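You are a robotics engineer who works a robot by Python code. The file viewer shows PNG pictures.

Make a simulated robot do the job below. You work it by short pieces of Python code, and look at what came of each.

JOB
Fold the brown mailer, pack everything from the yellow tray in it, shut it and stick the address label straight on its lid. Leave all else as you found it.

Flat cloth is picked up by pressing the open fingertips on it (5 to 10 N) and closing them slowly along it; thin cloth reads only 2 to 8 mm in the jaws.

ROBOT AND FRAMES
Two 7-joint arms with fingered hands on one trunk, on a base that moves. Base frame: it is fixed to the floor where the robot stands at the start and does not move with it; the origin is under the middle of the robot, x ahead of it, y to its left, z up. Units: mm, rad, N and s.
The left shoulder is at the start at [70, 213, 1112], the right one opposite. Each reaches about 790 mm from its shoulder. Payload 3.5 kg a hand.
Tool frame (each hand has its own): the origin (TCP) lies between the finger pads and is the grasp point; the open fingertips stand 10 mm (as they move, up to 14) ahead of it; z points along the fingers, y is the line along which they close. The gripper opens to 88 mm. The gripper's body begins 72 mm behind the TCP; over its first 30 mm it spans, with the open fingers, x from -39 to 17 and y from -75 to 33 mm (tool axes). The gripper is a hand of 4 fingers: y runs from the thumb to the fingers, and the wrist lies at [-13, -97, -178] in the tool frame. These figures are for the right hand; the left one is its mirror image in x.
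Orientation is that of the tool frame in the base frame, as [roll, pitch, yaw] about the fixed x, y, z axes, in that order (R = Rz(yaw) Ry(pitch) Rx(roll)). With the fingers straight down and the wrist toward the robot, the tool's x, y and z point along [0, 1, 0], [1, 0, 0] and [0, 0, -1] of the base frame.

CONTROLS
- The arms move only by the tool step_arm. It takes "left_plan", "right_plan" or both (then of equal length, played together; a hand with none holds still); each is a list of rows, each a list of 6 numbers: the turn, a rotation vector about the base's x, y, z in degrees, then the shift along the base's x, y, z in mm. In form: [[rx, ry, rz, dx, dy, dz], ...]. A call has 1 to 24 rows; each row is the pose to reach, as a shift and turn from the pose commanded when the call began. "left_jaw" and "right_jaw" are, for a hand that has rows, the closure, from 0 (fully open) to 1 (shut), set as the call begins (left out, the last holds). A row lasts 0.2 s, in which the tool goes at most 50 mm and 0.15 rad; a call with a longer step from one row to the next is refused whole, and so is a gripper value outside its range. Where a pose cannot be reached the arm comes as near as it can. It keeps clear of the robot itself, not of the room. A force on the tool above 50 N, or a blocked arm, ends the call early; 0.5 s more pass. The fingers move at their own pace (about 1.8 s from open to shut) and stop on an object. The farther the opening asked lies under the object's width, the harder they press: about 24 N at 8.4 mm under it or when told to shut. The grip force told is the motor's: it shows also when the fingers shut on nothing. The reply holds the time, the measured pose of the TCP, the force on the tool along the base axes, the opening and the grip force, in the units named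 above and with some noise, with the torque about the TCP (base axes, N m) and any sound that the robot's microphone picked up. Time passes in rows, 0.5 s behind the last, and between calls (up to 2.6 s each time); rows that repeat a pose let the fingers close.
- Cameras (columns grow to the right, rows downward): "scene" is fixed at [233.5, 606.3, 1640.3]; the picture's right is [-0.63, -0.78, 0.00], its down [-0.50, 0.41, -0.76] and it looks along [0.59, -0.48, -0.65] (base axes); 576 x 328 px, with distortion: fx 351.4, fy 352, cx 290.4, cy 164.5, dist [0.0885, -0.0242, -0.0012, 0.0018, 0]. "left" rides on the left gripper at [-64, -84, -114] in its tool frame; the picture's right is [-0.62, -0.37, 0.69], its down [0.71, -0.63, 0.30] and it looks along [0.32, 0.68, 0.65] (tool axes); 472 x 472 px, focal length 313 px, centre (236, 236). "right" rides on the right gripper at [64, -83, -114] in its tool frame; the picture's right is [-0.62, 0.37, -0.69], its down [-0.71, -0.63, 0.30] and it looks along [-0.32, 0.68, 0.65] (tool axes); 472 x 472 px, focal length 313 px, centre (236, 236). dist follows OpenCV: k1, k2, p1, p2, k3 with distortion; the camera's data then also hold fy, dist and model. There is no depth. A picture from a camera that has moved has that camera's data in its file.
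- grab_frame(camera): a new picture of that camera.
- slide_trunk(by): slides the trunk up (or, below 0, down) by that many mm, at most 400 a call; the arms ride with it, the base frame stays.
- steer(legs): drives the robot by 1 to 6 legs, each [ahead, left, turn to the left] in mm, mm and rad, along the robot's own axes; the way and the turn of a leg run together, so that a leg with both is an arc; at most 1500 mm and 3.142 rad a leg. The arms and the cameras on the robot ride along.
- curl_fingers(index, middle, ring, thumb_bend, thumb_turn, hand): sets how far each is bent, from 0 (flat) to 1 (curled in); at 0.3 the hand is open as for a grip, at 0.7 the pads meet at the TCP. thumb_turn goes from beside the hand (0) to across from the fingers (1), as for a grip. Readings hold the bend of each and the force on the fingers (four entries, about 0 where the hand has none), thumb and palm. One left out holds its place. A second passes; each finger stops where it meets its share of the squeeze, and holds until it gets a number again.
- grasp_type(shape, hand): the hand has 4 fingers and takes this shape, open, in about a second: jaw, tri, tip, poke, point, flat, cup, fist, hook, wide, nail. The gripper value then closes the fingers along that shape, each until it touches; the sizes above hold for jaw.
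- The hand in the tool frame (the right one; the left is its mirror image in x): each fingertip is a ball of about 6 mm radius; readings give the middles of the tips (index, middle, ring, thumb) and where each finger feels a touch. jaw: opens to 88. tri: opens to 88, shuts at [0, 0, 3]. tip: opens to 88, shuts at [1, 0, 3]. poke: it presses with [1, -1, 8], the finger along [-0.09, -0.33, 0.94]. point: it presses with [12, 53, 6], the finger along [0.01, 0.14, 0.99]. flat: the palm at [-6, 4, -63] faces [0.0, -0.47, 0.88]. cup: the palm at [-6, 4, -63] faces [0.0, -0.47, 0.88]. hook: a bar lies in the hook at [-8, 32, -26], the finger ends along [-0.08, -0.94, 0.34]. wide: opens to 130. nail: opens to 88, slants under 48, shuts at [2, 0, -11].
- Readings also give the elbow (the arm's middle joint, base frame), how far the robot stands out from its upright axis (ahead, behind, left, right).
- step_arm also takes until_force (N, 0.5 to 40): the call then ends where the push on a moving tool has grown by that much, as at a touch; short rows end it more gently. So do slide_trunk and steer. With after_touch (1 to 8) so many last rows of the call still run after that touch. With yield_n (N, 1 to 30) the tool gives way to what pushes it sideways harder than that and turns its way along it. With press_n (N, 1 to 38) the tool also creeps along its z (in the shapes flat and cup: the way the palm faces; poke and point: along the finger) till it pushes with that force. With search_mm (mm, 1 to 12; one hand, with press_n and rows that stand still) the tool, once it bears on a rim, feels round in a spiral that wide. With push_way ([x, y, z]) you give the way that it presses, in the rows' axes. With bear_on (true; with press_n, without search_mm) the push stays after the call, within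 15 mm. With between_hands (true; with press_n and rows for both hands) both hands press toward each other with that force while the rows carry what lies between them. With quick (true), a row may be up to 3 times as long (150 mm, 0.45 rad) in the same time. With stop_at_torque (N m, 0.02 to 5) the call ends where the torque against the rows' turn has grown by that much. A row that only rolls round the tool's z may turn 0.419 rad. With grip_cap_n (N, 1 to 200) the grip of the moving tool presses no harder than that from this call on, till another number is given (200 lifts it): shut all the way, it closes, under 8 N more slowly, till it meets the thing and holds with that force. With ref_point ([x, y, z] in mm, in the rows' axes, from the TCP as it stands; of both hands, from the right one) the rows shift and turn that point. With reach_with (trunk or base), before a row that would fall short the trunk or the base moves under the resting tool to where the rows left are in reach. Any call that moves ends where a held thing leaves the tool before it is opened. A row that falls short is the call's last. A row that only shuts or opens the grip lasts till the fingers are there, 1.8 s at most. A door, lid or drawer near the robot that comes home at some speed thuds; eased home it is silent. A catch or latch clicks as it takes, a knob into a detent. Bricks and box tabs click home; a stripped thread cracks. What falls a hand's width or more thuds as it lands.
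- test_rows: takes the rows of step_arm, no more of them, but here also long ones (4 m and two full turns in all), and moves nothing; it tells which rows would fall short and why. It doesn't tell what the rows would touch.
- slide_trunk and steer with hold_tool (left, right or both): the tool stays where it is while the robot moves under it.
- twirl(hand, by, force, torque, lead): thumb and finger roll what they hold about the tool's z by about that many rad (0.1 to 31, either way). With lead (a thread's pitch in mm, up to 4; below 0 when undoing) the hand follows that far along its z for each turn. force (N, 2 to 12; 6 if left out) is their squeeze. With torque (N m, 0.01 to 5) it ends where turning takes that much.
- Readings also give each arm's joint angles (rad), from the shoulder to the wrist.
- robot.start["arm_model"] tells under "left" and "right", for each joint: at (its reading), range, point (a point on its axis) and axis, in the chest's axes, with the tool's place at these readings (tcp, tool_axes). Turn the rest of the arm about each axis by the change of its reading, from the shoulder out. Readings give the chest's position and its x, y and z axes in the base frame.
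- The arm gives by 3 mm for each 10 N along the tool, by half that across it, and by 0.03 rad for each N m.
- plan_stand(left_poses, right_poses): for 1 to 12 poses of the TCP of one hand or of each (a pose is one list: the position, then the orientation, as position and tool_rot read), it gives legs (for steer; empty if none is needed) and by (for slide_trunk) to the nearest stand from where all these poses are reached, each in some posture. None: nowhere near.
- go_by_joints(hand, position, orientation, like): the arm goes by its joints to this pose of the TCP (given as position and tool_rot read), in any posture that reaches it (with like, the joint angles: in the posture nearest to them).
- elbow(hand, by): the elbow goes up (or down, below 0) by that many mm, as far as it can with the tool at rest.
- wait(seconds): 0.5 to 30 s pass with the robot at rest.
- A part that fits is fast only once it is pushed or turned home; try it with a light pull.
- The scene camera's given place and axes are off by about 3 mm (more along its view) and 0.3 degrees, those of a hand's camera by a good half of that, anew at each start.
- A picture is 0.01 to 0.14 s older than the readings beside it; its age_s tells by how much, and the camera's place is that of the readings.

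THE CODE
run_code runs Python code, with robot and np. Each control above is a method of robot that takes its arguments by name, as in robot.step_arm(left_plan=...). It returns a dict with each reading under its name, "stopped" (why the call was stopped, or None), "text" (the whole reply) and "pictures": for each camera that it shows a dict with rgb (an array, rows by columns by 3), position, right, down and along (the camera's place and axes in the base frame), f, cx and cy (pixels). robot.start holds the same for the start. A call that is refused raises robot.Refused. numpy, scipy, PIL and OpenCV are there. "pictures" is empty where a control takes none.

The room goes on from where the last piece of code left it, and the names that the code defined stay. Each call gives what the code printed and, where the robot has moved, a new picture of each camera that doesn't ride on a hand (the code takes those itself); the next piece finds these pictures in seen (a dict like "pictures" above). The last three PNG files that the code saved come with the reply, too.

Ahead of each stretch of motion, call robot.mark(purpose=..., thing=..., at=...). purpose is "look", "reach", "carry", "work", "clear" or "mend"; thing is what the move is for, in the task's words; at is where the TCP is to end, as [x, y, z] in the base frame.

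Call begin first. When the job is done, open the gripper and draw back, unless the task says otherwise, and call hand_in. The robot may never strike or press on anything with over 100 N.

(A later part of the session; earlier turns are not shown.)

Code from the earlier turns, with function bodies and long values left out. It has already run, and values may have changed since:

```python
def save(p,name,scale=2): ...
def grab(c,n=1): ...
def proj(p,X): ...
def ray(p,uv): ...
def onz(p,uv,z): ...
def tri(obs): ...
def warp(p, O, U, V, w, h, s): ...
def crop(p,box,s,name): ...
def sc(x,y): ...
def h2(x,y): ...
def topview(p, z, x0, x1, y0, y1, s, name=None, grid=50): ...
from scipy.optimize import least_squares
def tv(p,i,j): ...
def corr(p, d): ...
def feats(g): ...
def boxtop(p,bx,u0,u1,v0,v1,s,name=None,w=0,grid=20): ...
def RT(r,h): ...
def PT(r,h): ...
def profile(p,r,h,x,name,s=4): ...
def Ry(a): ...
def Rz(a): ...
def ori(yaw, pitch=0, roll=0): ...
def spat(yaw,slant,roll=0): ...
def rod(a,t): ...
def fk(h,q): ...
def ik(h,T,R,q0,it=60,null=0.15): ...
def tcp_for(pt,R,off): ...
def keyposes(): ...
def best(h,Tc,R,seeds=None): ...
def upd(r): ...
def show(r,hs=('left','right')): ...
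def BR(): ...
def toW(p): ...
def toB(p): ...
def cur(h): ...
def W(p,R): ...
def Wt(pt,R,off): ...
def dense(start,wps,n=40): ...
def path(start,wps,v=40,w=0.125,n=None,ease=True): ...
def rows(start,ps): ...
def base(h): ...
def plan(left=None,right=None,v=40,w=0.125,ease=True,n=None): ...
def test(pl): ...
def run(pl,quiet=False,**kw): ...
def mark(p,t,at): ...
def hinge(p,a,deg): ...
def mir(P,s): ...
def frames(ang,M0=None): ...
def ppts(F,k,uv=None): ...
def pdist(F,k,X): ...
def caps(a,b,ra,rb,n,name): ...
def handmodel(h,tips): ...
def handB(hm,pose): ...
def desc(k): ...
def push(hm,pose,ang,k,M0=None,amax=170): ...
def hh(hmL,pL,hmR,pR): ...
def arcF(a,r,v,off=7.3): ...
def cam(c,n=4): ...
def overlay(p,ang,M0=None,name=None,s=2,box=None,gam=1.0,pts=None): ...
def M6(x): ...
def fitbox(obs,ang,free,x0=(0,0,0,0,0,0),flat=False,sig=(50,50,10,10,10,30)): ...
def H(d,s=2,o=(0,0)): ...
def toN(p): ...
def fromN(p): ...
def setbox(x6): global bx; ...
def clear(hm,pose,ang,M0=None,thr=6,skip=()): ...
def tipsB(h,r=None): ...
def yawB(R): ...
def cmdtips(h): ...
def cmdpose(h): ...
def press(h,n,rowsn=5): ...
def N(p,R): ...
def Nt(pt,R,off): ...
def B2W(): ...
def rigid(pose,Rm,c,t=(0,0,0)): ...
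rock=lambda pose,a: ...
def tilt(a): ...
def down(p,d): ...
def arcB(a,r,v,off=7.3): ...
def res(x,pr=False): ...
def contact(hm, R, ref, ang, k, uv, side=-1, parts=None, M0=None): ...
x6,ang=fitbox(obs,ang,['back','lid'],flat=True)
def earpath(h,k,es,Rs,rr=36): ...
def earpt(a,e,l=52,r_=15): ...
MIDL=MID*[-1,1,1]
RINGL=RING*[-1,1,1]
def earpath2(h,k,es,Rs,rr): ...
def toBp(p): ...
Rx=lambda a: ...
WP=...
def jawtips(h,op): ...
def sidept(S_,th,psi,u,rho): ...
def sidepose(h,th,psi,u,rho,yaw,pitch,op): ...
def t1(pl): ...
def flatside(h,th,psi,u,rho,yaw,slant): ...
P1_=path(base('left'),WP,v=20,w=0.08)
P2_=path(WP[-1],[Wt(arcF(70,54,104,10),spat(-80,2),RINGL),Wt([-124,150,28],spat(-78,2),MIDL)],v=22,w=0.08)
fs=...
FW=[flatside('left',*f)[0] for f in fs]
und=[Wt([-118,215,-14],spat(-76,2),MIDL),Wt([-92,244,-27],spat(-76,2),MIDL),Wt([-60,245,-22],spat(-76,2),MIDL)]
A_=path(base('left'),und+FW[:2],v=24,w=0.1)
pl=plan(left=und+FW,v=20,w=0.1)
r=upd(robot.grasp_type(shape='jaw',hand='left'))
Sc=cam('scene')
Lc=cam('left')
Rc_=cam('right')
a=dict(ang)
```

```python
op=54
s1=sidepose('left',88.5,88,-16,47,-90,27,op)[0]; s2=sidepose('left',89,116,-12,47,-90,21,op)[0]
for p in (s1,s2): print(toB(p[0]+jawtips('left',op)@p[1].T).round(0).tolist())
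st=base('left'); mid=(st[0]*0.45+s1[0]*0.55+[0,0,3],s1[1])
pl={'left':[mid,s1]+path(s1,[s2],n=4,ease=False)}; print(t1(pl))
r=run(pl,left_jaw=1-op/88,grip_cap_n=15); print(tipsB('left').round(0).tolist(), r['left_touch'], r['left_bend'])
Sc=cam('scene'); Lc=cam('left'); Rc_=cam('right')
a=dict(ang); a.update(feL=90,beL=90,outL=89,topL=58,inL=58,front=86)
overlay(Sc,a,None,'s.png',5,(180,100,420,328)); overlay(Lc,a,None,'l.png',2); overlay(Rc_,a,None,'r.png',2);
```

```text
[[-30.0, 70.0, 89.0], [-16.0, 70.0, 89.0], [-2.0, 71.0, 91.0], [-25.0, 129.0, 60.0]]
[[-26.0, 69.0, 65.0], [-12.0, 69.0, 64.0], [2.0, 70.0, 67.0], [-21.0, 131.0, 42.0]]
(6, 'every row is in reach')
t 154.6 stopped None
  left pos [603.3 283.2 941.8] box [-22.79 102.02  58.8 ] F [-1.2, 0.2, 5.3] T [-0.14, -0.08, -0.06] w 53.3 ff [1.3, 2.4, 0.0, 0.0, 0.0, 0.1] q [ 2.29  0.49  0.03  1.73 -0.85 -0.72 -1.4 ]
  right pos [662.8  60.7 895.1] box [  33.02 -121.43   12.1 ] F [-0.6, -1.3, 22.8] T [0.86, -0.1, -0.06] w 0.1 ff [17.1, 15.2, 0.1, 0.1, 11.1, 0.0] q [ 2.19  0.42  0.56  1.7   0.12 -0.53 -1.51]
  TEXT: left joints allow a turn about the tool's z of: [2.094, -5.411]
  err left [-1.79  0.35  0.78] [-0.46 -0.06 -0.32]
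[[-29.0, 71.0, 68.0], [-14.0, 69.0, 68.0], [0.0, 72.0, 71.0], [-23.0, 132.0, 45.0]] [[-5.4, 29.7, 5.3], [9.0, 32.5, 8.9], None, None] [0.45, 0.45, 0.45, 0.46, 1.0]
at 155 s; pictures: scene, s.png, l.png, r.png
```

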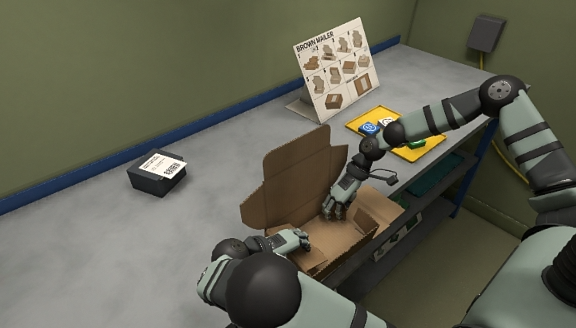

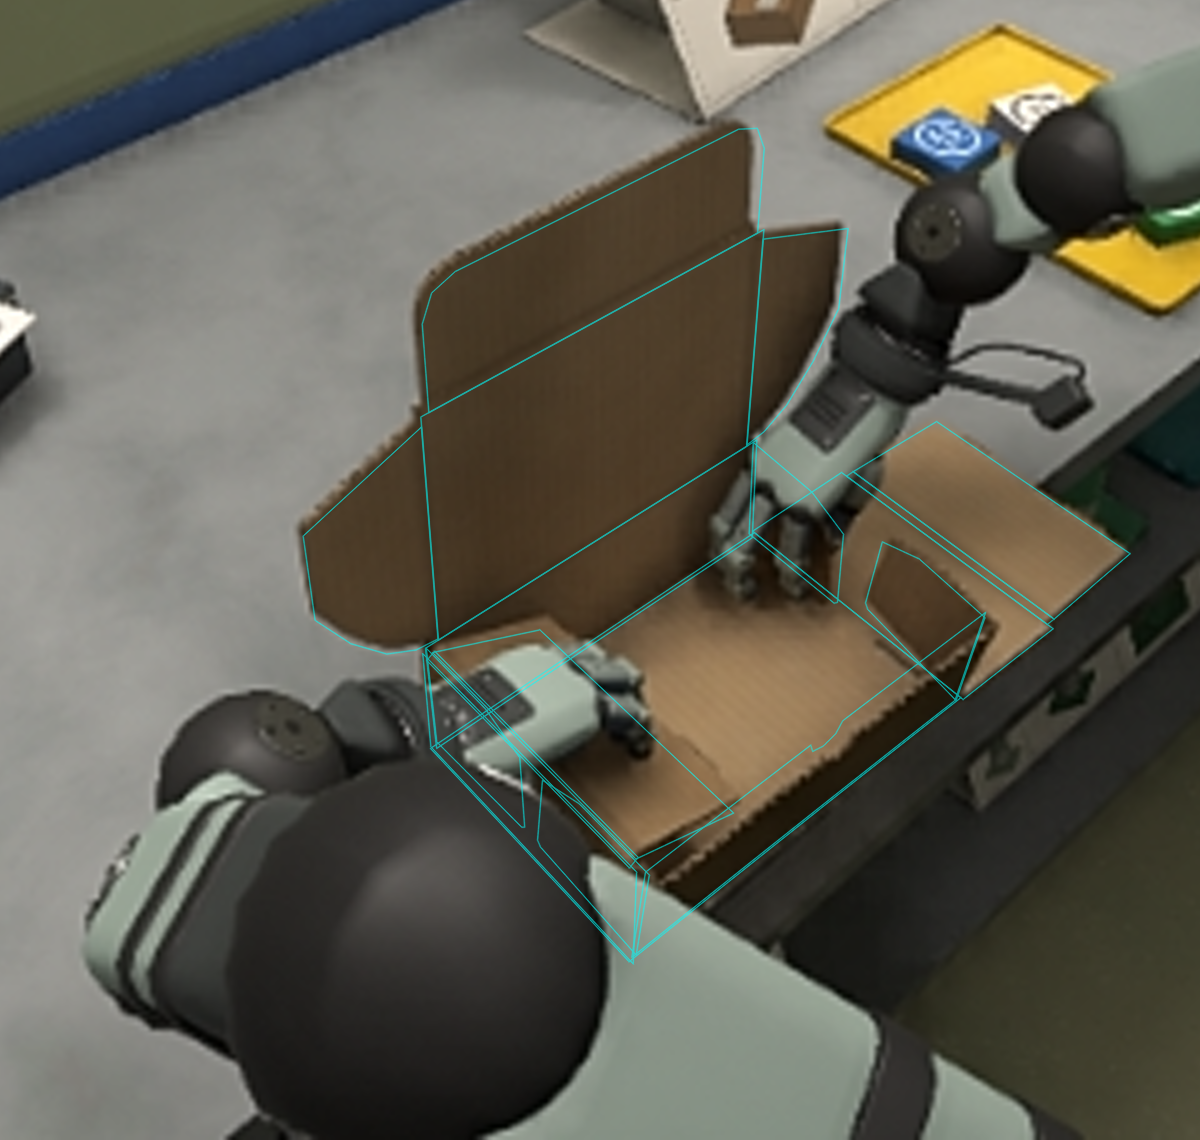

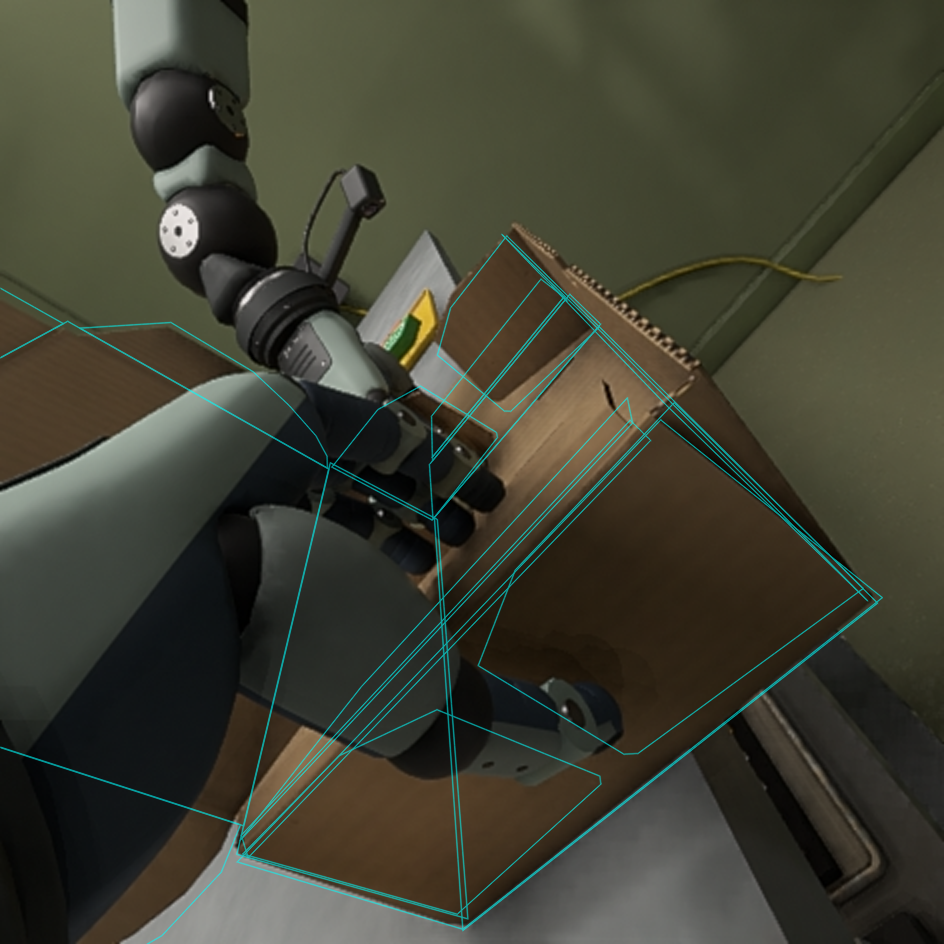

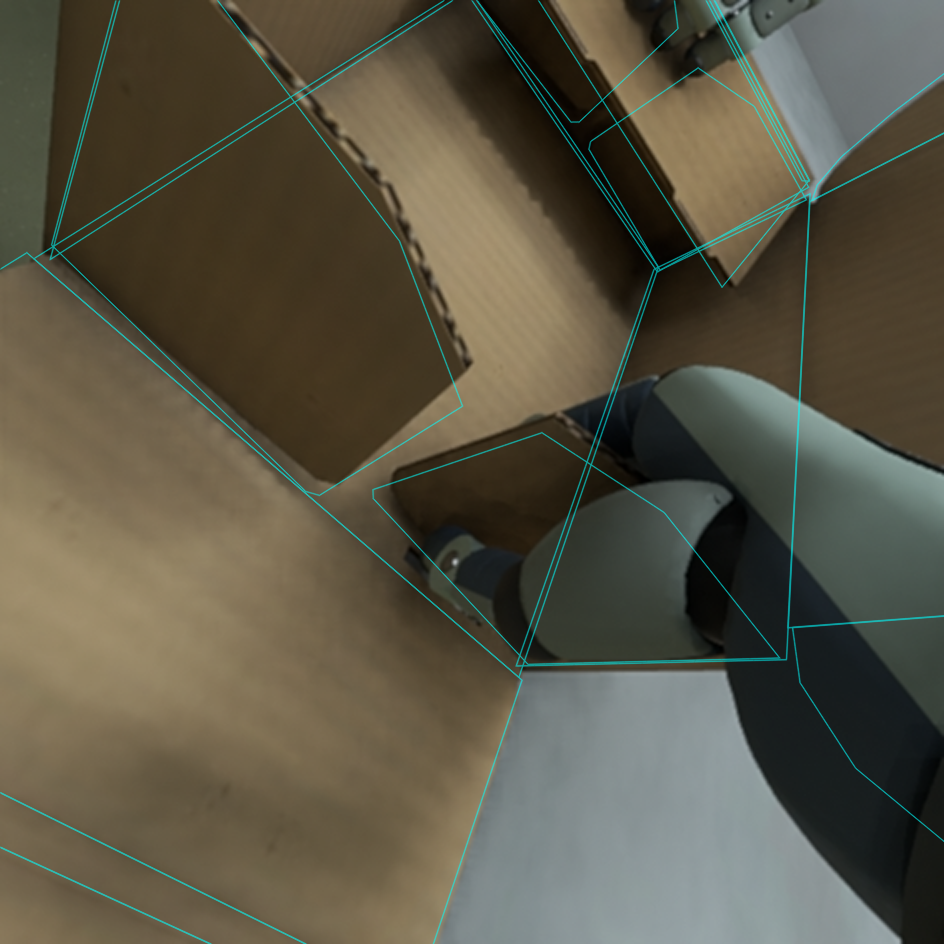

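```python
def pinchpose(h,op,u,rho,wt,vt=127.3):
    S_='L' if h=='left' else 'R'; s=1 if h=='left' else -1; tj=jawtips(h,op); D=np.linalg.norm((tj[1]-tj[3])[1:])
    for psi in np.arange(100,181,0.5):
        p,a=sidept(S_,90,psi,u,rho)
        if np.hypot(s*p[1]-vt,p[2]-wt)<=D: break
    pitch=np.degrees(np.arctan2(p[2]-wt,vt-s*p[1]))+np.degrees(np.arctan2(tj[1,2]-tj[3,2],D))
    return Wt(p,ori(-90*s,pitch),tj[1]),psi,pitch
PP=[]
for o_,rho,wt in [(44,46,42),(34,45,39),(24,44,36),(14,43,34),(9,42,33)]:
    p,psi,pt_=pinchpose('left',o_,-10,rho,wt,127.3 if o_>10 else 125.9); PP.append(p); print(o_,psi,round(pt_,1),toB(p[0]).round(1))
PP[-1]=W([-19,115.6,35],ori(-90,0))
pl={'left':PP+[PP[-1]]*3}; print(t1(pl))
r=run(pl,left_jaw=1.0,grip_cap_n=15); print(tipsB('left').round(0).tolist(), r['left_touch'], r['left_bend'], r['left_grasp_force'])
Sc=cam('scene'); Lc=cam('left'); Rc_=cam('right')
a=dict(ang); a.update(feL=90,beL=90,outL=90,topL=90,inL=90,front=86)
overlay(Sc,a,None,'s.png',5,(180,100,420,328)); overlay(Lc,a,None,'l.png',2); overlay(Rc_,a,None,'r.png',2);
```

```text
44 129.5 12.6 [-19.  101.2  53.1]
34 146.5 5.6 [-19.  104.9  46.2]
24 161.5 1.3 [-19.  109.4  40.8]
14 175.5 -1.8 [-19.  114.3  37.1]
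9 180.5 0.4 [-19.  115.7  36.1]
(8, 'every row is in reach')
t 156.9 stopped None
  left pos [606.6 294.3 925.2] box [-19.31 113.06  42.2 ] F [-0.6, -4.3, 15.8] T [-0.61, -0.19, -0.1] w 50.0 ff [4.1, 3.5, 6.1, 0.0, 0.0, 0.1] q [ 2.41  0.23 -0.06  1.79 -0.67 -0.64 -1.41]
  right pos [662.   58.8 896.3] box [  32.18 -123.32   13.3 ] F [1.3, -0.1, 22.9] T [0.88, -0.09, -0.1] w 0.1 ff [17.8, 14.2, 0.0, 0.1, 10.4, 0.0] q [ 2.19  0.42  0.56  1.69  0.12 -0.53 -1.51]
  TEXT: left joints allow a turn about the tool's z of: [2.094, -1.92]
  err left [-0.31 -2.54  7.2 ] [-1.34 -1.05 -0.22]
[[-24.0, 69.0, 40.0], [-11.0, 69.0, 40.0], [4.0, 74.0, 45.0], [-20.0, 130.0, 39.0]] [[-4.9, 40.7, 4.3], [8.5, 41.7, 4.7], [23.4, 37.1, 1.7], None] [0.36, 0.36, 0.4, 0.49, 1.0] 0.1
at 158 s; pictures: scene, s.png, l.png, r.png
```

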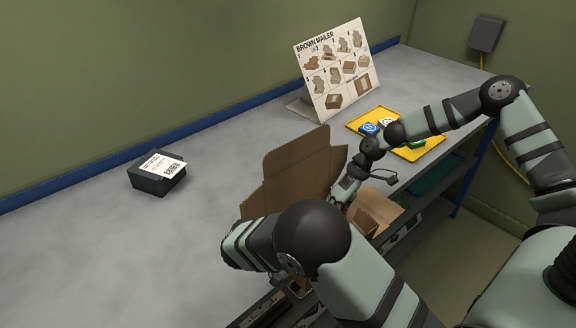

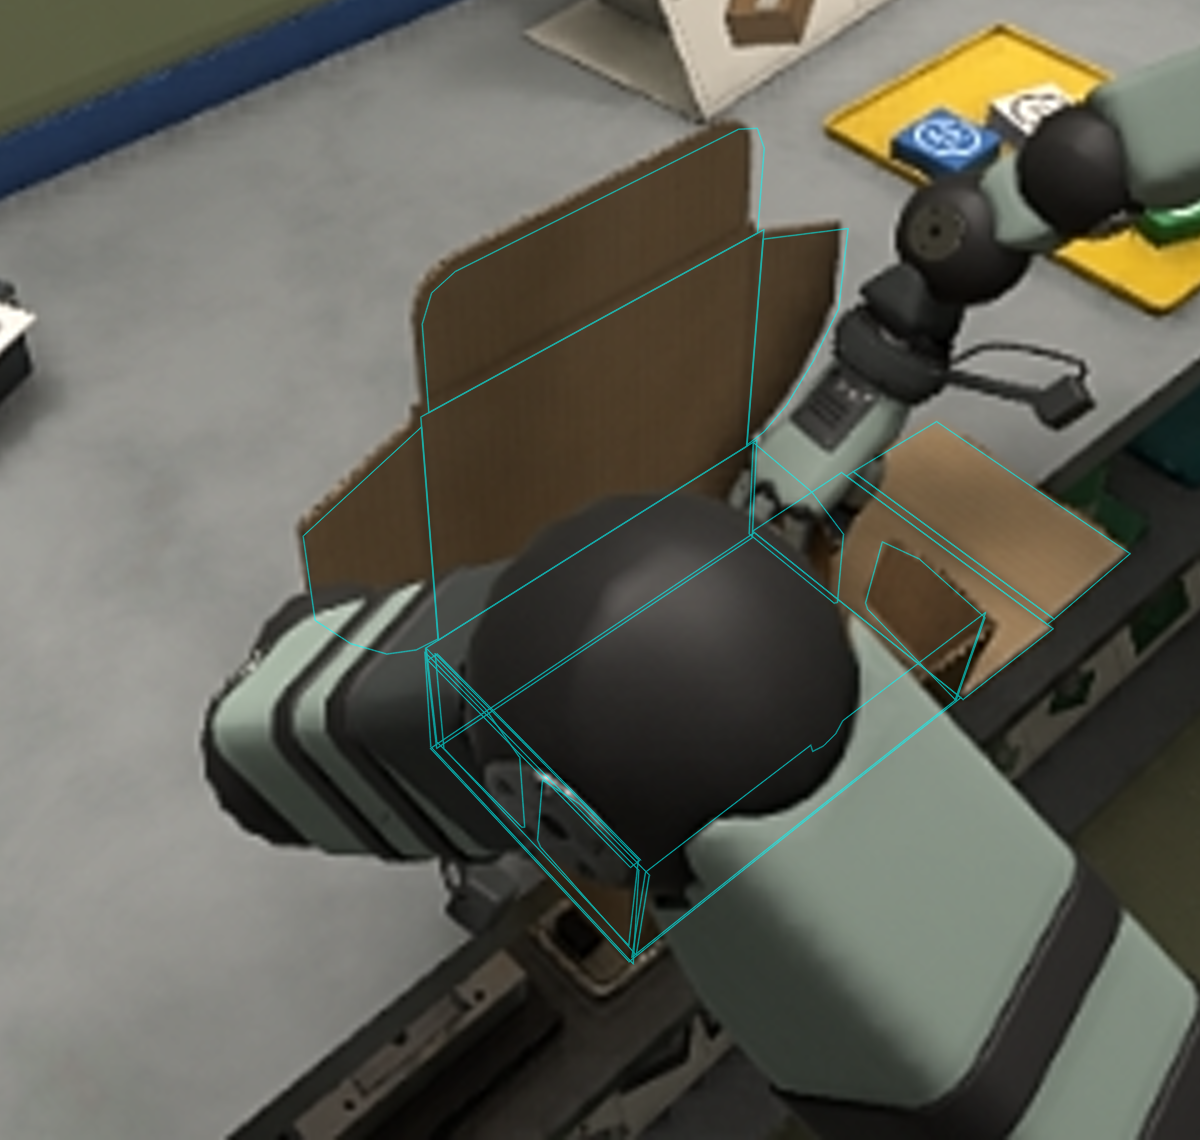

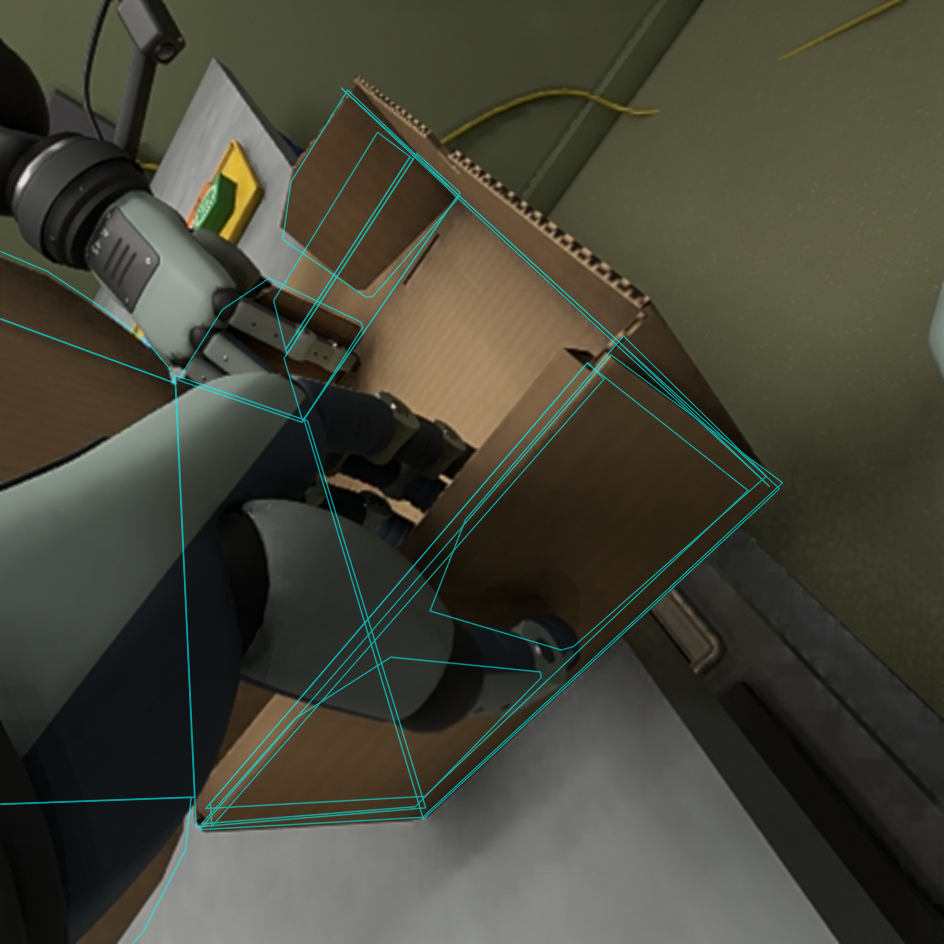

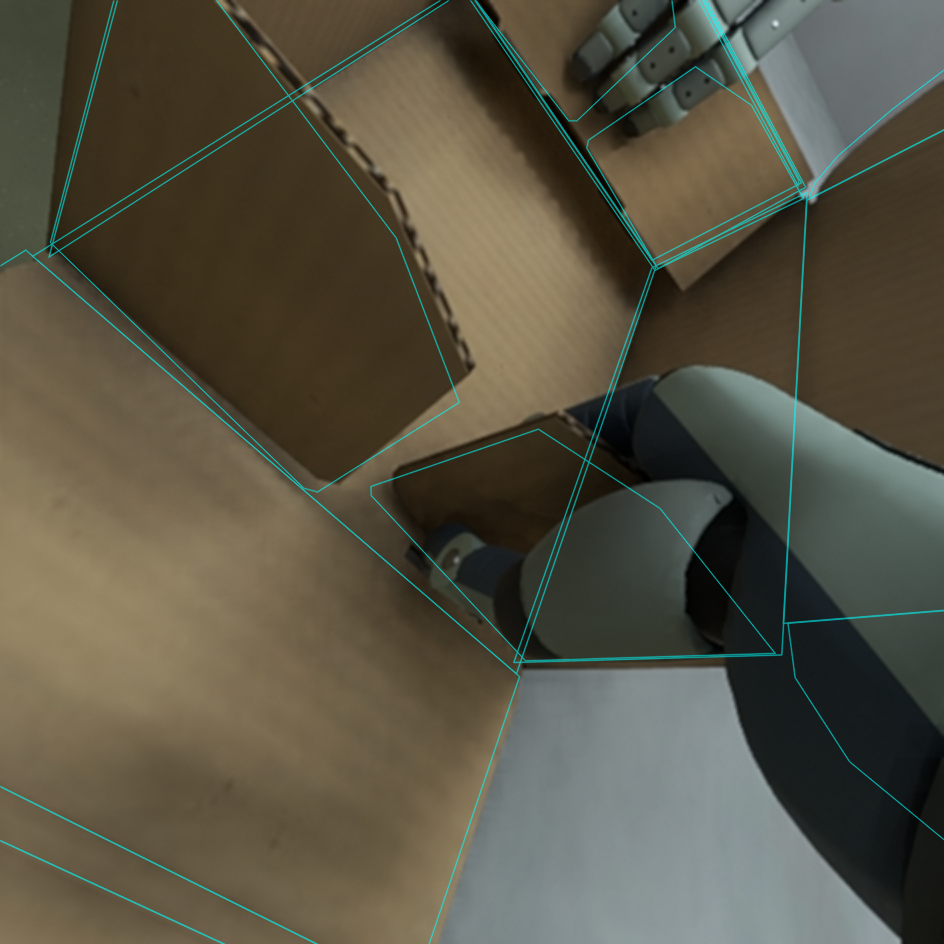

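```python
Lc=cam('left',10)
overlay(Lc,None,None,'l.png',10,(255,130,355,230),gam=0.6)
overlay(Lc,None,None,'l2.png',10,(70,350,160,440),gam=0.6)
Rc_=cam('right',8); overlay(Rc_,None,None,'r.png',5,(220,0,440,170),gam=0.6);
```

```text
at 158 s; pictures: l.png, l2.png, r.png
```

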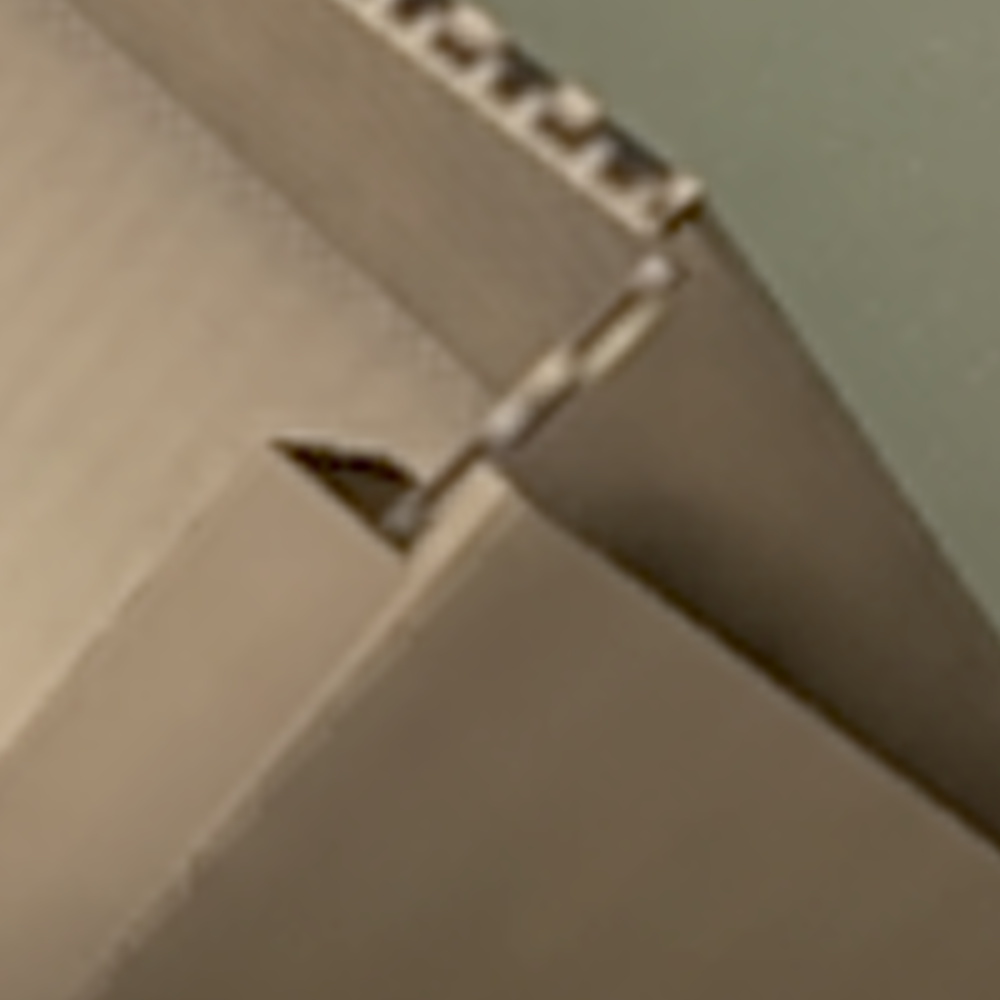

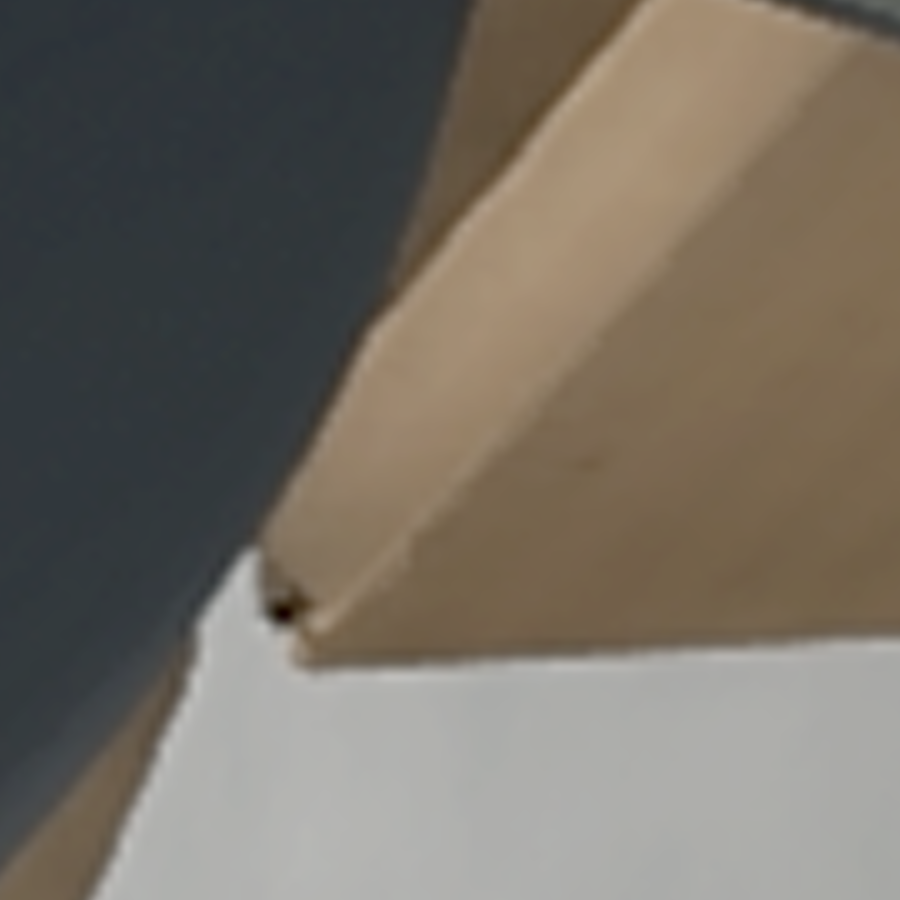

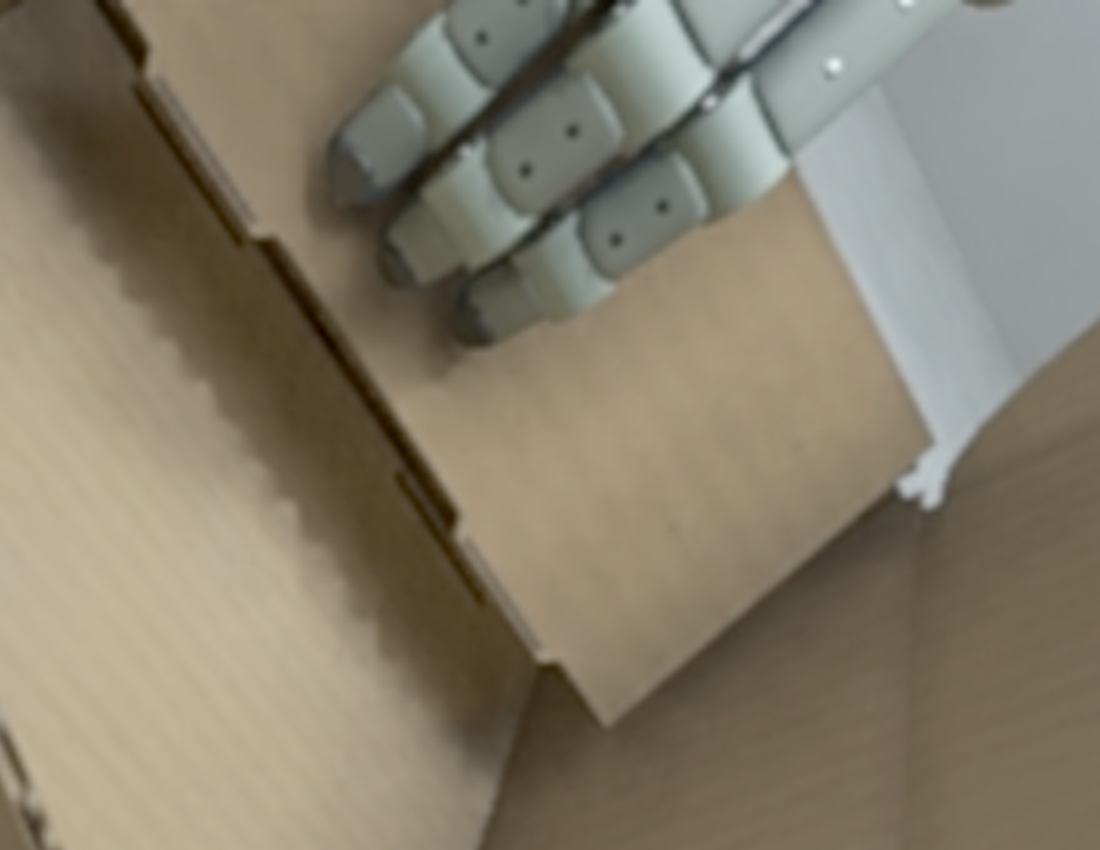

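```python
def P3(F,k,u,v,z): return toW((F[k]@np.array([u,v,z,1.]))[:3])
def fit3(obs,ang,free,x0=(0,0,0,0,0,0),sig=(5,5,3,2,2,2)):
    x0=np.array(x0,float); sig=np.array(sig,float)
    def rs(x,pr=False):
        a=dict(ang); a.update(zip(free,x[6:])); F=frames(a,M6(x)); r=[]
        for p,f,uv in obs:
            e=proj(p,P3(F,*f)[None])[0]-uv; r+=list(e)
            if pr: print('  ',f,e.round(1))
        return np.r_[r,(x[:6]-x0)/sig,(x[6:]-[ang.get(k,0) for k in free])/60]
    o=least_squares(rs,np.r_[x0,[ang.get(k,0) for k in free]],loss='soft_l1'); rs(o.x,True)
    a=dict(ang); a.update({k:round(float(v),1) for k,v in zip(free,o.x[6:])}); print('pose',o.x[:6],a); return o.x[:6],a
def px(x,y,s,o=(0,0)): return np.array([o[0]+(x+.5)/s-.5,o[1]+(y+.5)/s-.5])
o1=(255,130); o2=(70,350); o3=(220,0)
obs=[(Lc,('topL',-74.1,199.6,-2.6),px(272,440,10,o1)),(Lc,('topL',-74.1,193.6,-2.6),px(400,555,10,o1)),(Lc,('outL',-78.05,193.6,-2.6),px(516,490,10,o1)),(Lc,('outL',-78.05,193.6,0),px(490,462,10,o1)),
 (Lc,('inL',-71.1,272.2,0),px(388,458,10,o1)),(Lc,('front',-152.15,115.1,-2.6),px(706,190,10,o1)),(Lc,('outL',78.05,193.6,-2.6),px(308,668,10,o2)),(Lc,('topL',74.1,199.6,-2.6),px(255,550,10,o2)),
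 (Lc,('outL',78.05,118.07,-2.6),px(424,818,2)),(Lc,('outL',-78.05,118.07,-2.6),px(781,483,2)),(Lc,('front',-152.15,-115.1,-2.6),px(360,75,2)),
 (Rc_,('inL',71.1,272.2,-2.6),px(608,726,5,o3)),(Rc_,('inL',74.1,199.6,-2.6),px(932,440,5,o3)),(Rc_,('base',76.57,-116,0),px(521,674,2)),(Rc_,('base',-76.57,-116,0),px(42,258,2)),(Rc_,('back',152.15,107.2,0),px(920,505,5,o3))]
a=dict(ang); a.update(feL=90,beL=90,outL=90,topL=70,inL=70,front=81)
x6,af=fit3(obs,a,['front','back','outL','topL','inL'])
F=frames(af)
print('front ear top',ppts(F,'feL',(-146.718,162.03)),'back ear top',ppts(F,'beL',(146.718,162.03)),ppts(F,'beL',(150.176,115.1)))
print('hinges',ppts(F,'topL',[(0,193.65),(0,199.58)]))
```

```text
('topL', -74.1, 199.6, -2.6) [1.4 0.9]
   ('topL', -74.1, 193.6, -2.6) [1.6 0.3]
   ('outL', -78.05, 193.6, -2.6) [-0.4 -0.4]
   ('outL', -78.05, 193.6, 0) [-1.6 -1.2]
   ('inL', -71.1, 272.2, 0) [ 0.7 -0.9]
   ('front', -152.15, 115.1, -2.6) [-0.3 -0.3]
   ('outL', 78.05, 193.6, -2.6) [-0.9  0.7]
   ('topL', 74.1, 199.6, -2.6) [-2.6 -0.1]
   ('outL', 78.05, 118.07, -2.6) [-0.2  2. ]
   ('outL', -78.05, 118.07, -2.6) [1.9 0.9]
   ('front', -152.15, -115.1, -2.6) [-4.8 -2.7]
   ('inL', 71.1, 272.2, -2.6) [0.  1.3]
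   ('inL', 74.1, 199.6, -2.6) [-0.6  1.7]
   ('base', 76.57, -116, 0) [ 0.1 -0.3]
   ('base', -76.57, -116, 0) [-1.1  1.1]
   ('back', 152.15, 107.2, 0) [-1.6  0.4]
pose [ 0.81 -1.71  0.01 -0.3   0.16  0.38] {'front': 81.1, 'back': 86.4, 'lid': 2, 'beR': 93, 'feR': 84, 'beL': 90, 'feL': 90, 'outL': 90.6, 'topL': 43.6, 'inL': 90.4}
front ear top [[-41.06 113.8   75.26]] back ear top [[ 34.14 113.8   71.66]] [[ 81.19 113.8   72.16]]
hinges [[  0.   116.34  73.37]
 [  0.   112.21  77.62]]
at 158 s; pictures: none, as the robot has not moved
```

```python
def sang(psi,S_='L',th=90):
    t3=min(90,psi*0.67); return {'out'+S_:th,'top'+S_:psi-t3,'in'+S_:t3}
def thumbpose(pt,yaw,op,psi,roll=0):
    tj=jawtips('left',op); F=frames(sang(psi)); n=-F['inL'][:3,2]; p0=ppts(F,'inL',(0,220))[0]
    for pit in np.arange(45,-40,-0.25):
        R_=ori(yaw,pit,roll); tp=np.array(pt)+(tj[:3]-tj[3])@R_.T; d=(tp-p0)@n-8.6
        if d.min()<=0: break
    return Wt(pt,R_,tj[3]),pit,tp
a1=dict(ang); a1.update(feL=90,beL=90,front=81)
specs=[([-45,135,46],-80,66,119,81),([-80,135,48],-62,66,119,81),([-99,124,48],-52,66,119,81),([-101,108,48],-45,66,119,81),([-85,106,48],-45,66,121,89),
       ([-85,106,47],-45,55,136,89),([-85,106,45],-45,44,150,89),([-85,106,43],-45,34,162,89),([-85,106,41],-45,26,171,89)]
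TP=[]
for pt_,yw,o_,psi,fw in specs:
    p,pit,tp=thumbpose(pt_,yw,o_,psi); TP.append(p); aa=dict(a1); aa.update(sang(psi)); aa['front']=fw
    print(pt_,yw,o_,psi,'pitch',pit,tp.round(0).tolist(),clear(handmodel('left',jawtips('left',o_)),p,aa,thr=5))
print(t1(plan(left=TP,v=15,w=0.1)))
```

```text
[-45, 135, 46] -80 66 119 pitch 9.0 [[-37.0, 59.0, 58.0], [-23.0, 61.0, 57.0], [-9.0, 63.0, 60.0]] ['inL:middle -0@(-23,257)']
[-80, 135, 48] -62 66 119 pitch 13.0 [[-49.0, 66.0, 65.0], [-36.0, 72.0, 65.0], [-24.0, 79.0, 67.0]] ['inL:ring -0@(-24,236)']
[-99, 124, 48] -52 66 119 pitch 12.75 [[-56.0, 61.0, 65.0], [-45.0, 69.0, 64.0], [-34.0, 79.0, 67.0]] ['inL:ring -0@(-34,237)']
[-101, 108, 48] -45 66 119 pitch 9.25 [[-50.0, 50.0, 60.0], [-40.0, 60.0, 60.0], [-31.0, 70.0, 63.0]] ['inL:ring -0@(-31,246)']
[-85, 106, 48] -45 66 121 pitch 6.75 [[-34.0, 48.0, 57.0], [-24.0, 58.0, 56.0], [-14.0, 68.0, 59.0]] ['front:thumb 0@(-148,103)', 'feL:thumb 5@(-126,108)', 'inL:ring -0@(-14,250)']
[-85, 106, 47] -45 55 136 pitch -0.5 [[-42.0, 55.0, 46.0], [-31.0, 65.0, 45.0], [-21.0, 75.0, 48.0]] ['front:thumb 0@(-153,102)', 'feL:thumb 5@(-125,108)', 'inL:ring -0@(-21,248)']
[-85, 106, 45] -45 44 150 pitch -7.5 [[-50.0, 64.0, 37.0], [-39.0, 73.0, 37.0], [-29.0, 83.0, 40.0]] ['front:thumb -0@(-151,102)', 'feL:thumb 5@(-123,107)', 'inL:ring -0@(-29,247)']
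[-85, 106, 43] -45 34 162 pitch -15.75 [[-58.0, 72.0, 30.0], [-48.0, 81.0, 30.0], [-37.0, 91.0, 32.0]] ['front:thumb -1@(-154,100)', 'feL:thumb 5@(-121,107)', 'inL:ring -0@(-37,248)']
[-85, 106, 41] -45 26 171 pitch 45.0 [[-70.0, 83.0, 67.0], [-59.0, 93.0, 67.0], [-51.0, 104.0, 69.0]] ['front:index -3@(-154,86)', 'feL:ring 2@(-151,141)', 'outL:ring 4@(-52,198)', 'topL:ring -1@(-52,206)', 'inL:ring -2@(-52,197)']
(26, 'every row is in reach')
at 158 s; pictures: scene
```

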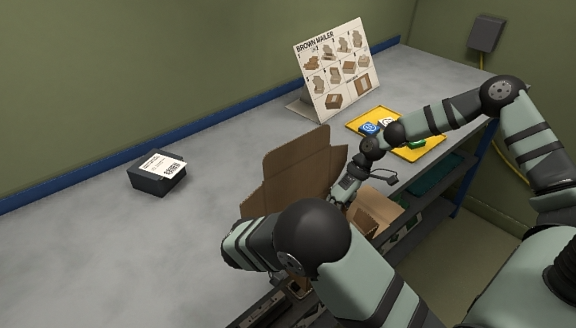

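```python
o_=68
sp=[([-42,136,46],-82,119),([-80,136,48],-62,119),([-99,125,48],-52,119),([-101,108,48],-45,119),([-86,106,48],-45,121)]
TP=[thumbpose(p_,yw,o_,psi)[0] for p_,yw,psi in sp]
A_=path(base('left'),TP[:1],n=4,ease=False)+path(TP[0],TP[1:4],v=14,w=0.1,ease=False)+path(TP[3],TP[4:],n=3,ease=False)
pl={'left':A_}; print(t1(pl))
mark('mend','front wall of the brown mailer',TP[-1][0])
r=run(pl,left_jaw=1-o_/88,grip_cap_n=20); print(tipsB('left').round(0).tolist(), r['left_touch'], r['left_bend'], r['left_grasp_force'])
Sc=cam('scene'); Lc=cam('left'); Rc_=cam('right')
a=dict(a1); a.update(sang(121)); a['front']=88
overlay(Sc,a,None,'s.png',5,(180,100,420,328)); overlay(Lc,a,None,'l.png',2); overlay(Rc_,a,None,'r.png',2);
```

```text
(14, 'every row is in reach')
t 161.6 stopped None
  left pos [567.8 258.6 941.4] box [-58.69  78.01  58.4 ] F [-2.1, 0.5, 2.1] T [0.01, -0.06, -0.02] w 70.1 ff [0.0, 0.1, 1.5, 0.0, 1.3, 0.0] q [ 2.69  0.15 -0.03  2.35 -0.48  0.14 -0.9 ]
  right pos [662.1  59.2 896.3] box [  32.29 -122.92   13.3 ] F [-0.4, -0.3, 24.2] T [0.88, -0.05, -0.09] w 0.1 ff [18.4, 14.5, 0.0, 0.1, 11.5, 0.0] q [ 2.19  0.42  0.56  1.69  0.12 -0.53 -1.51]
  TEXT: left joints allow a turn about the tool's z of: [2.443, -0.698]
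  err left [-0.52 -0.16  2.15] [-0.11 -0.28  0.23]
[[-35.0, 46.0, 60.0], [-23.0, 55.0, 60.0], [-14.0, 67.0, 63.0], [-89.0, 107.0, 51.0]] [None, None, [25.8, 43.0, 6.4], [3.8, -38.0, 2.4]] [0.39, 0.37, 0.39, 0.39, 0.98] 11.5
at 162 s; pictures: scene, s.png, l.png, r.png
```

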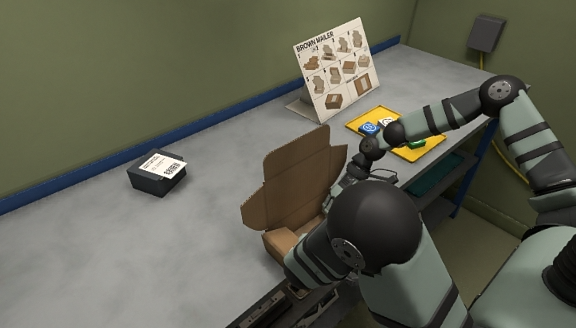

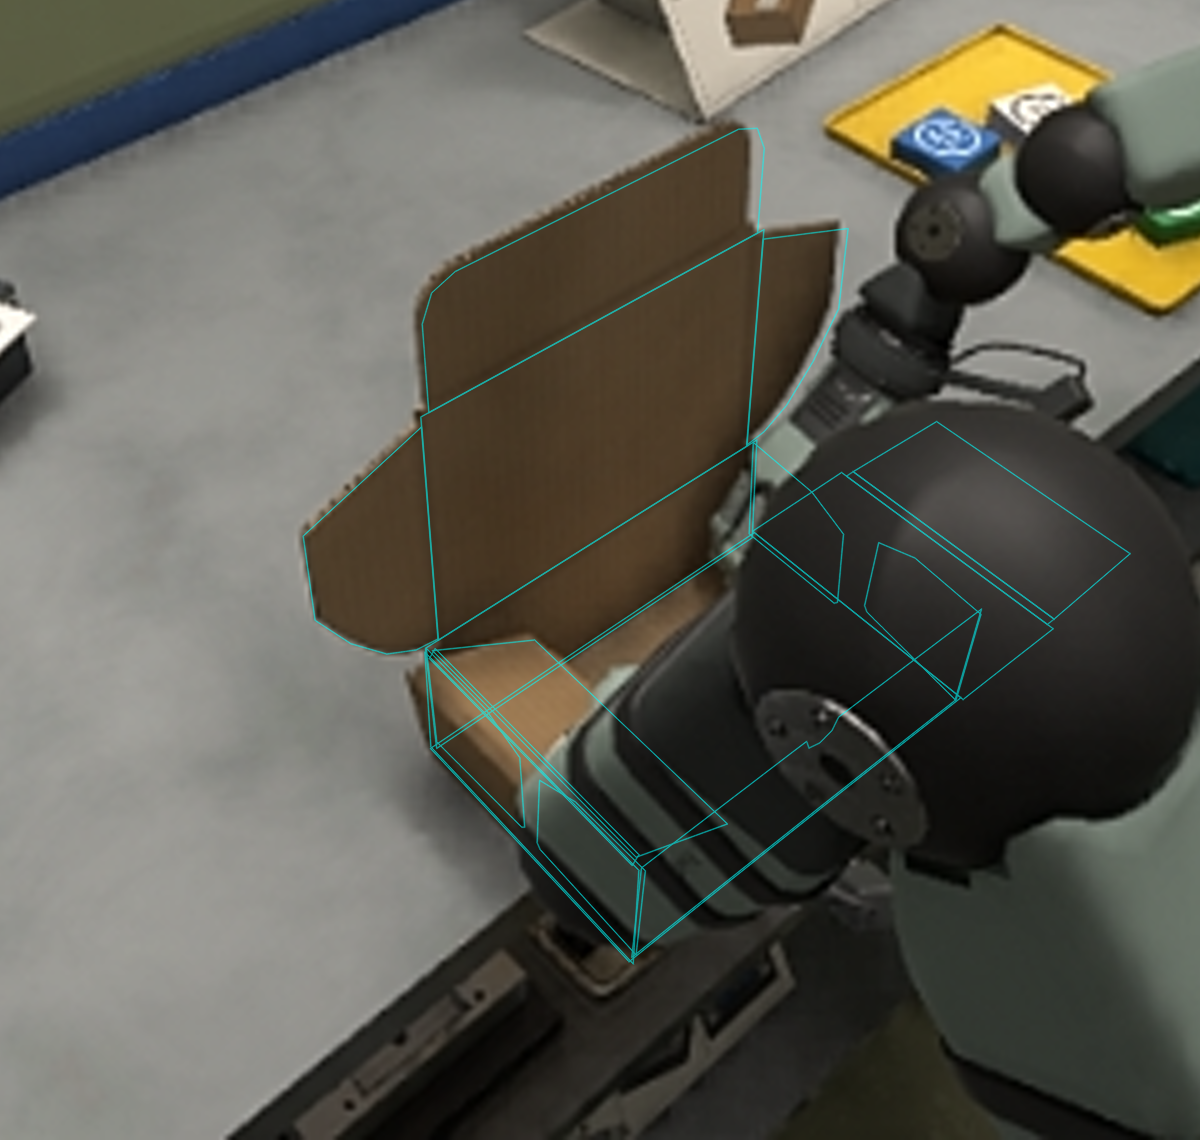

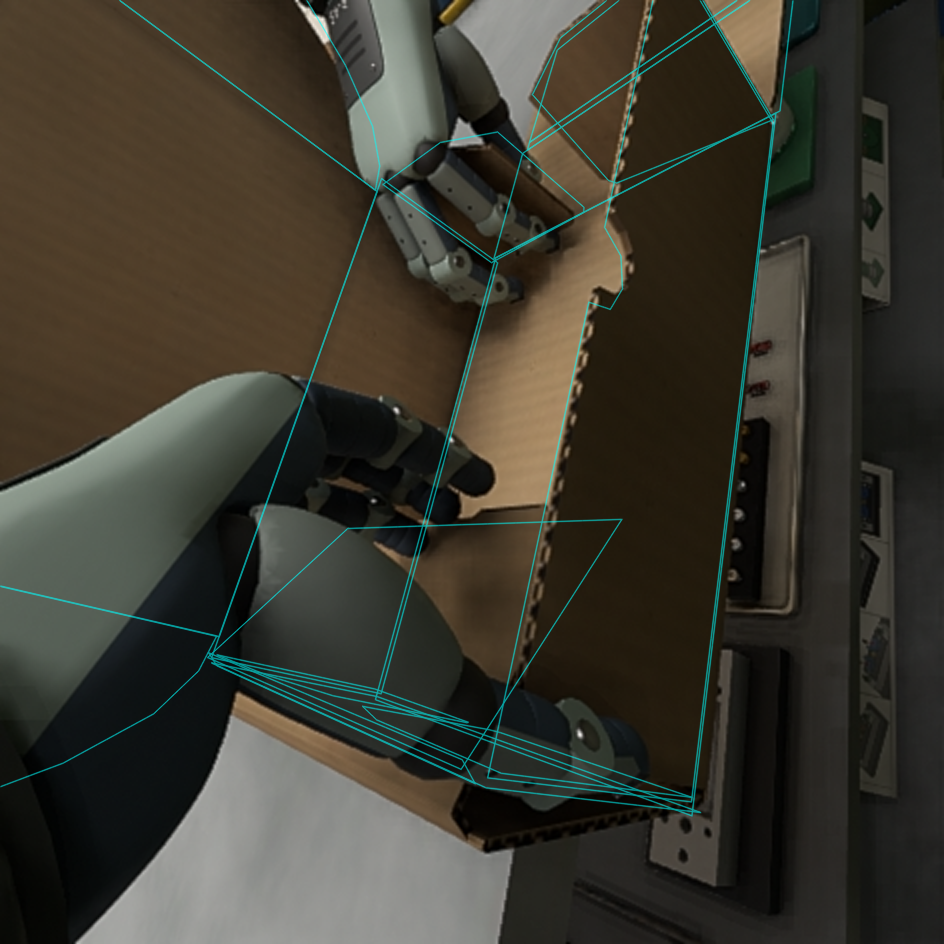

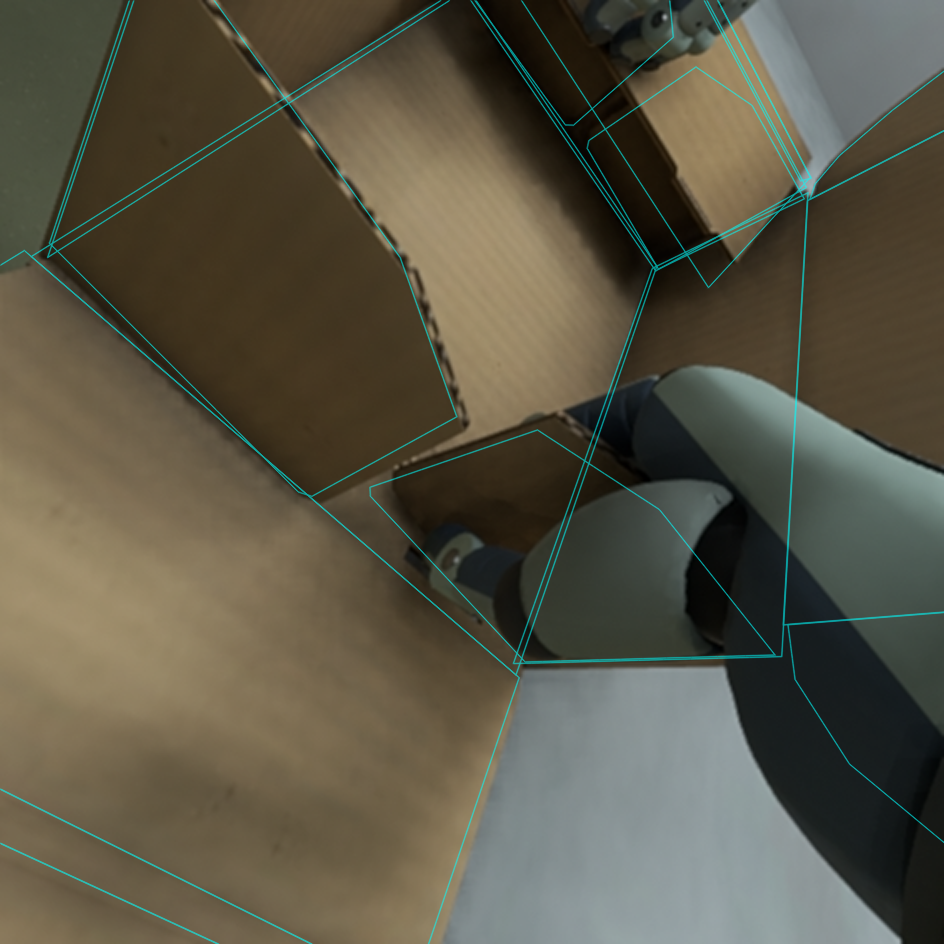

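```python
sp=[([-85.5,106,47],58,133),([-85.5,106,45],48,145),([-85.5,106,44],39,156),([-85.5,106,43],33,163)]
TP=[]
for p_,o_,psi in sp:
    p,pit,tp=thumbpose(p_,-45,o_,psi); TP.append(p); print(pit,tp.round(0).tolist())
pl={'left':TP+[TP[-1]]*2}; print(t1(pl))
mark('work','left inner wall of the brown mailer',TP[-1][0])
r=run(pl,left_jaw=1-29/88,grip_cap_n=20); print(tipsB('left').round(0).tolist(), r['left_touch'], r['left_bend'], r['left_grasp_force'])
Sc=cam('scene'); Lc=cam('left'); Rc_=cam('right')
a=dict(a1); a.update(sang(160)); a['front']=88
overlay(Sc,a,None,'s.png',5,(180,100,420,328)); overlay(Lc,a,None,'l.png',2,gam=0.7); overlay(Rc_,a,None,'r.png',2);
```

```text
0.75 [[-40.0, 53.0, 47.0], [-30.0, 63.0, 47.0], [-20.0, 73.0, 50.0]]
-4.25 [[-47.0, 61.0, 40.0], [-37.0, 70.0, 40.0], [-27.0, 80.0, 43.0]]
-11.25 [[-54.0, 68.0, 34.0], [-44.0, 77.0, 33.0], [-34.0, 87.0, 36.0]]
-16.5 [[-59.0, 72.0, 30.0], [-49.0, 82.0, 29.0], [-38.0, 91.0, 32.0]]
(6, 'every row is in reach')
t 163.3 stopped None
  left pos [556.7 269.7 924.5] box [-69.61  89.29  41.5 ] F [1.5, -2.0, 0.9] T [-0.04, -0.04, -0.06] w 20.3 ff [0.1, 0.0, 1.7, 0.0, 0.0, 0.0] q [ 2.69 -0.09  0.05  2.19 -0.3  -0.21 -0.63]
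  right pos [662.5  59.2 896.3] box [  32.69 -122.93   13.3 ] F [0.2, 0.5, 23.8] T [0.85, -0.1, -0.11] w 0.1 ff [18.2, 14.0, 0.1, 0.0, 10.8, 0.1] q [ 2.19  0.42  0.56  1.7   0.12 -0.53 -1.51]
  TEXT: left joints allow a turn about the tool's z of: [3.142, -0.524]
  err left [-0.36 -0.45  0.14] [ 0.03 -0.38  0.  ]
[[-64.0, 77.0, 35.0], [-51.0, 83.0, 34.0], [-39.0, 91.0, 34.0], [-80.0, 97.0, 44.0]] [None, None, [25.8, 23.4, 7.4], None] [0.63, 0.58, 0.55, 0.62, 1.0] 1.9
at 163 s; pictures: scene, s.png, l.png, r.png
```

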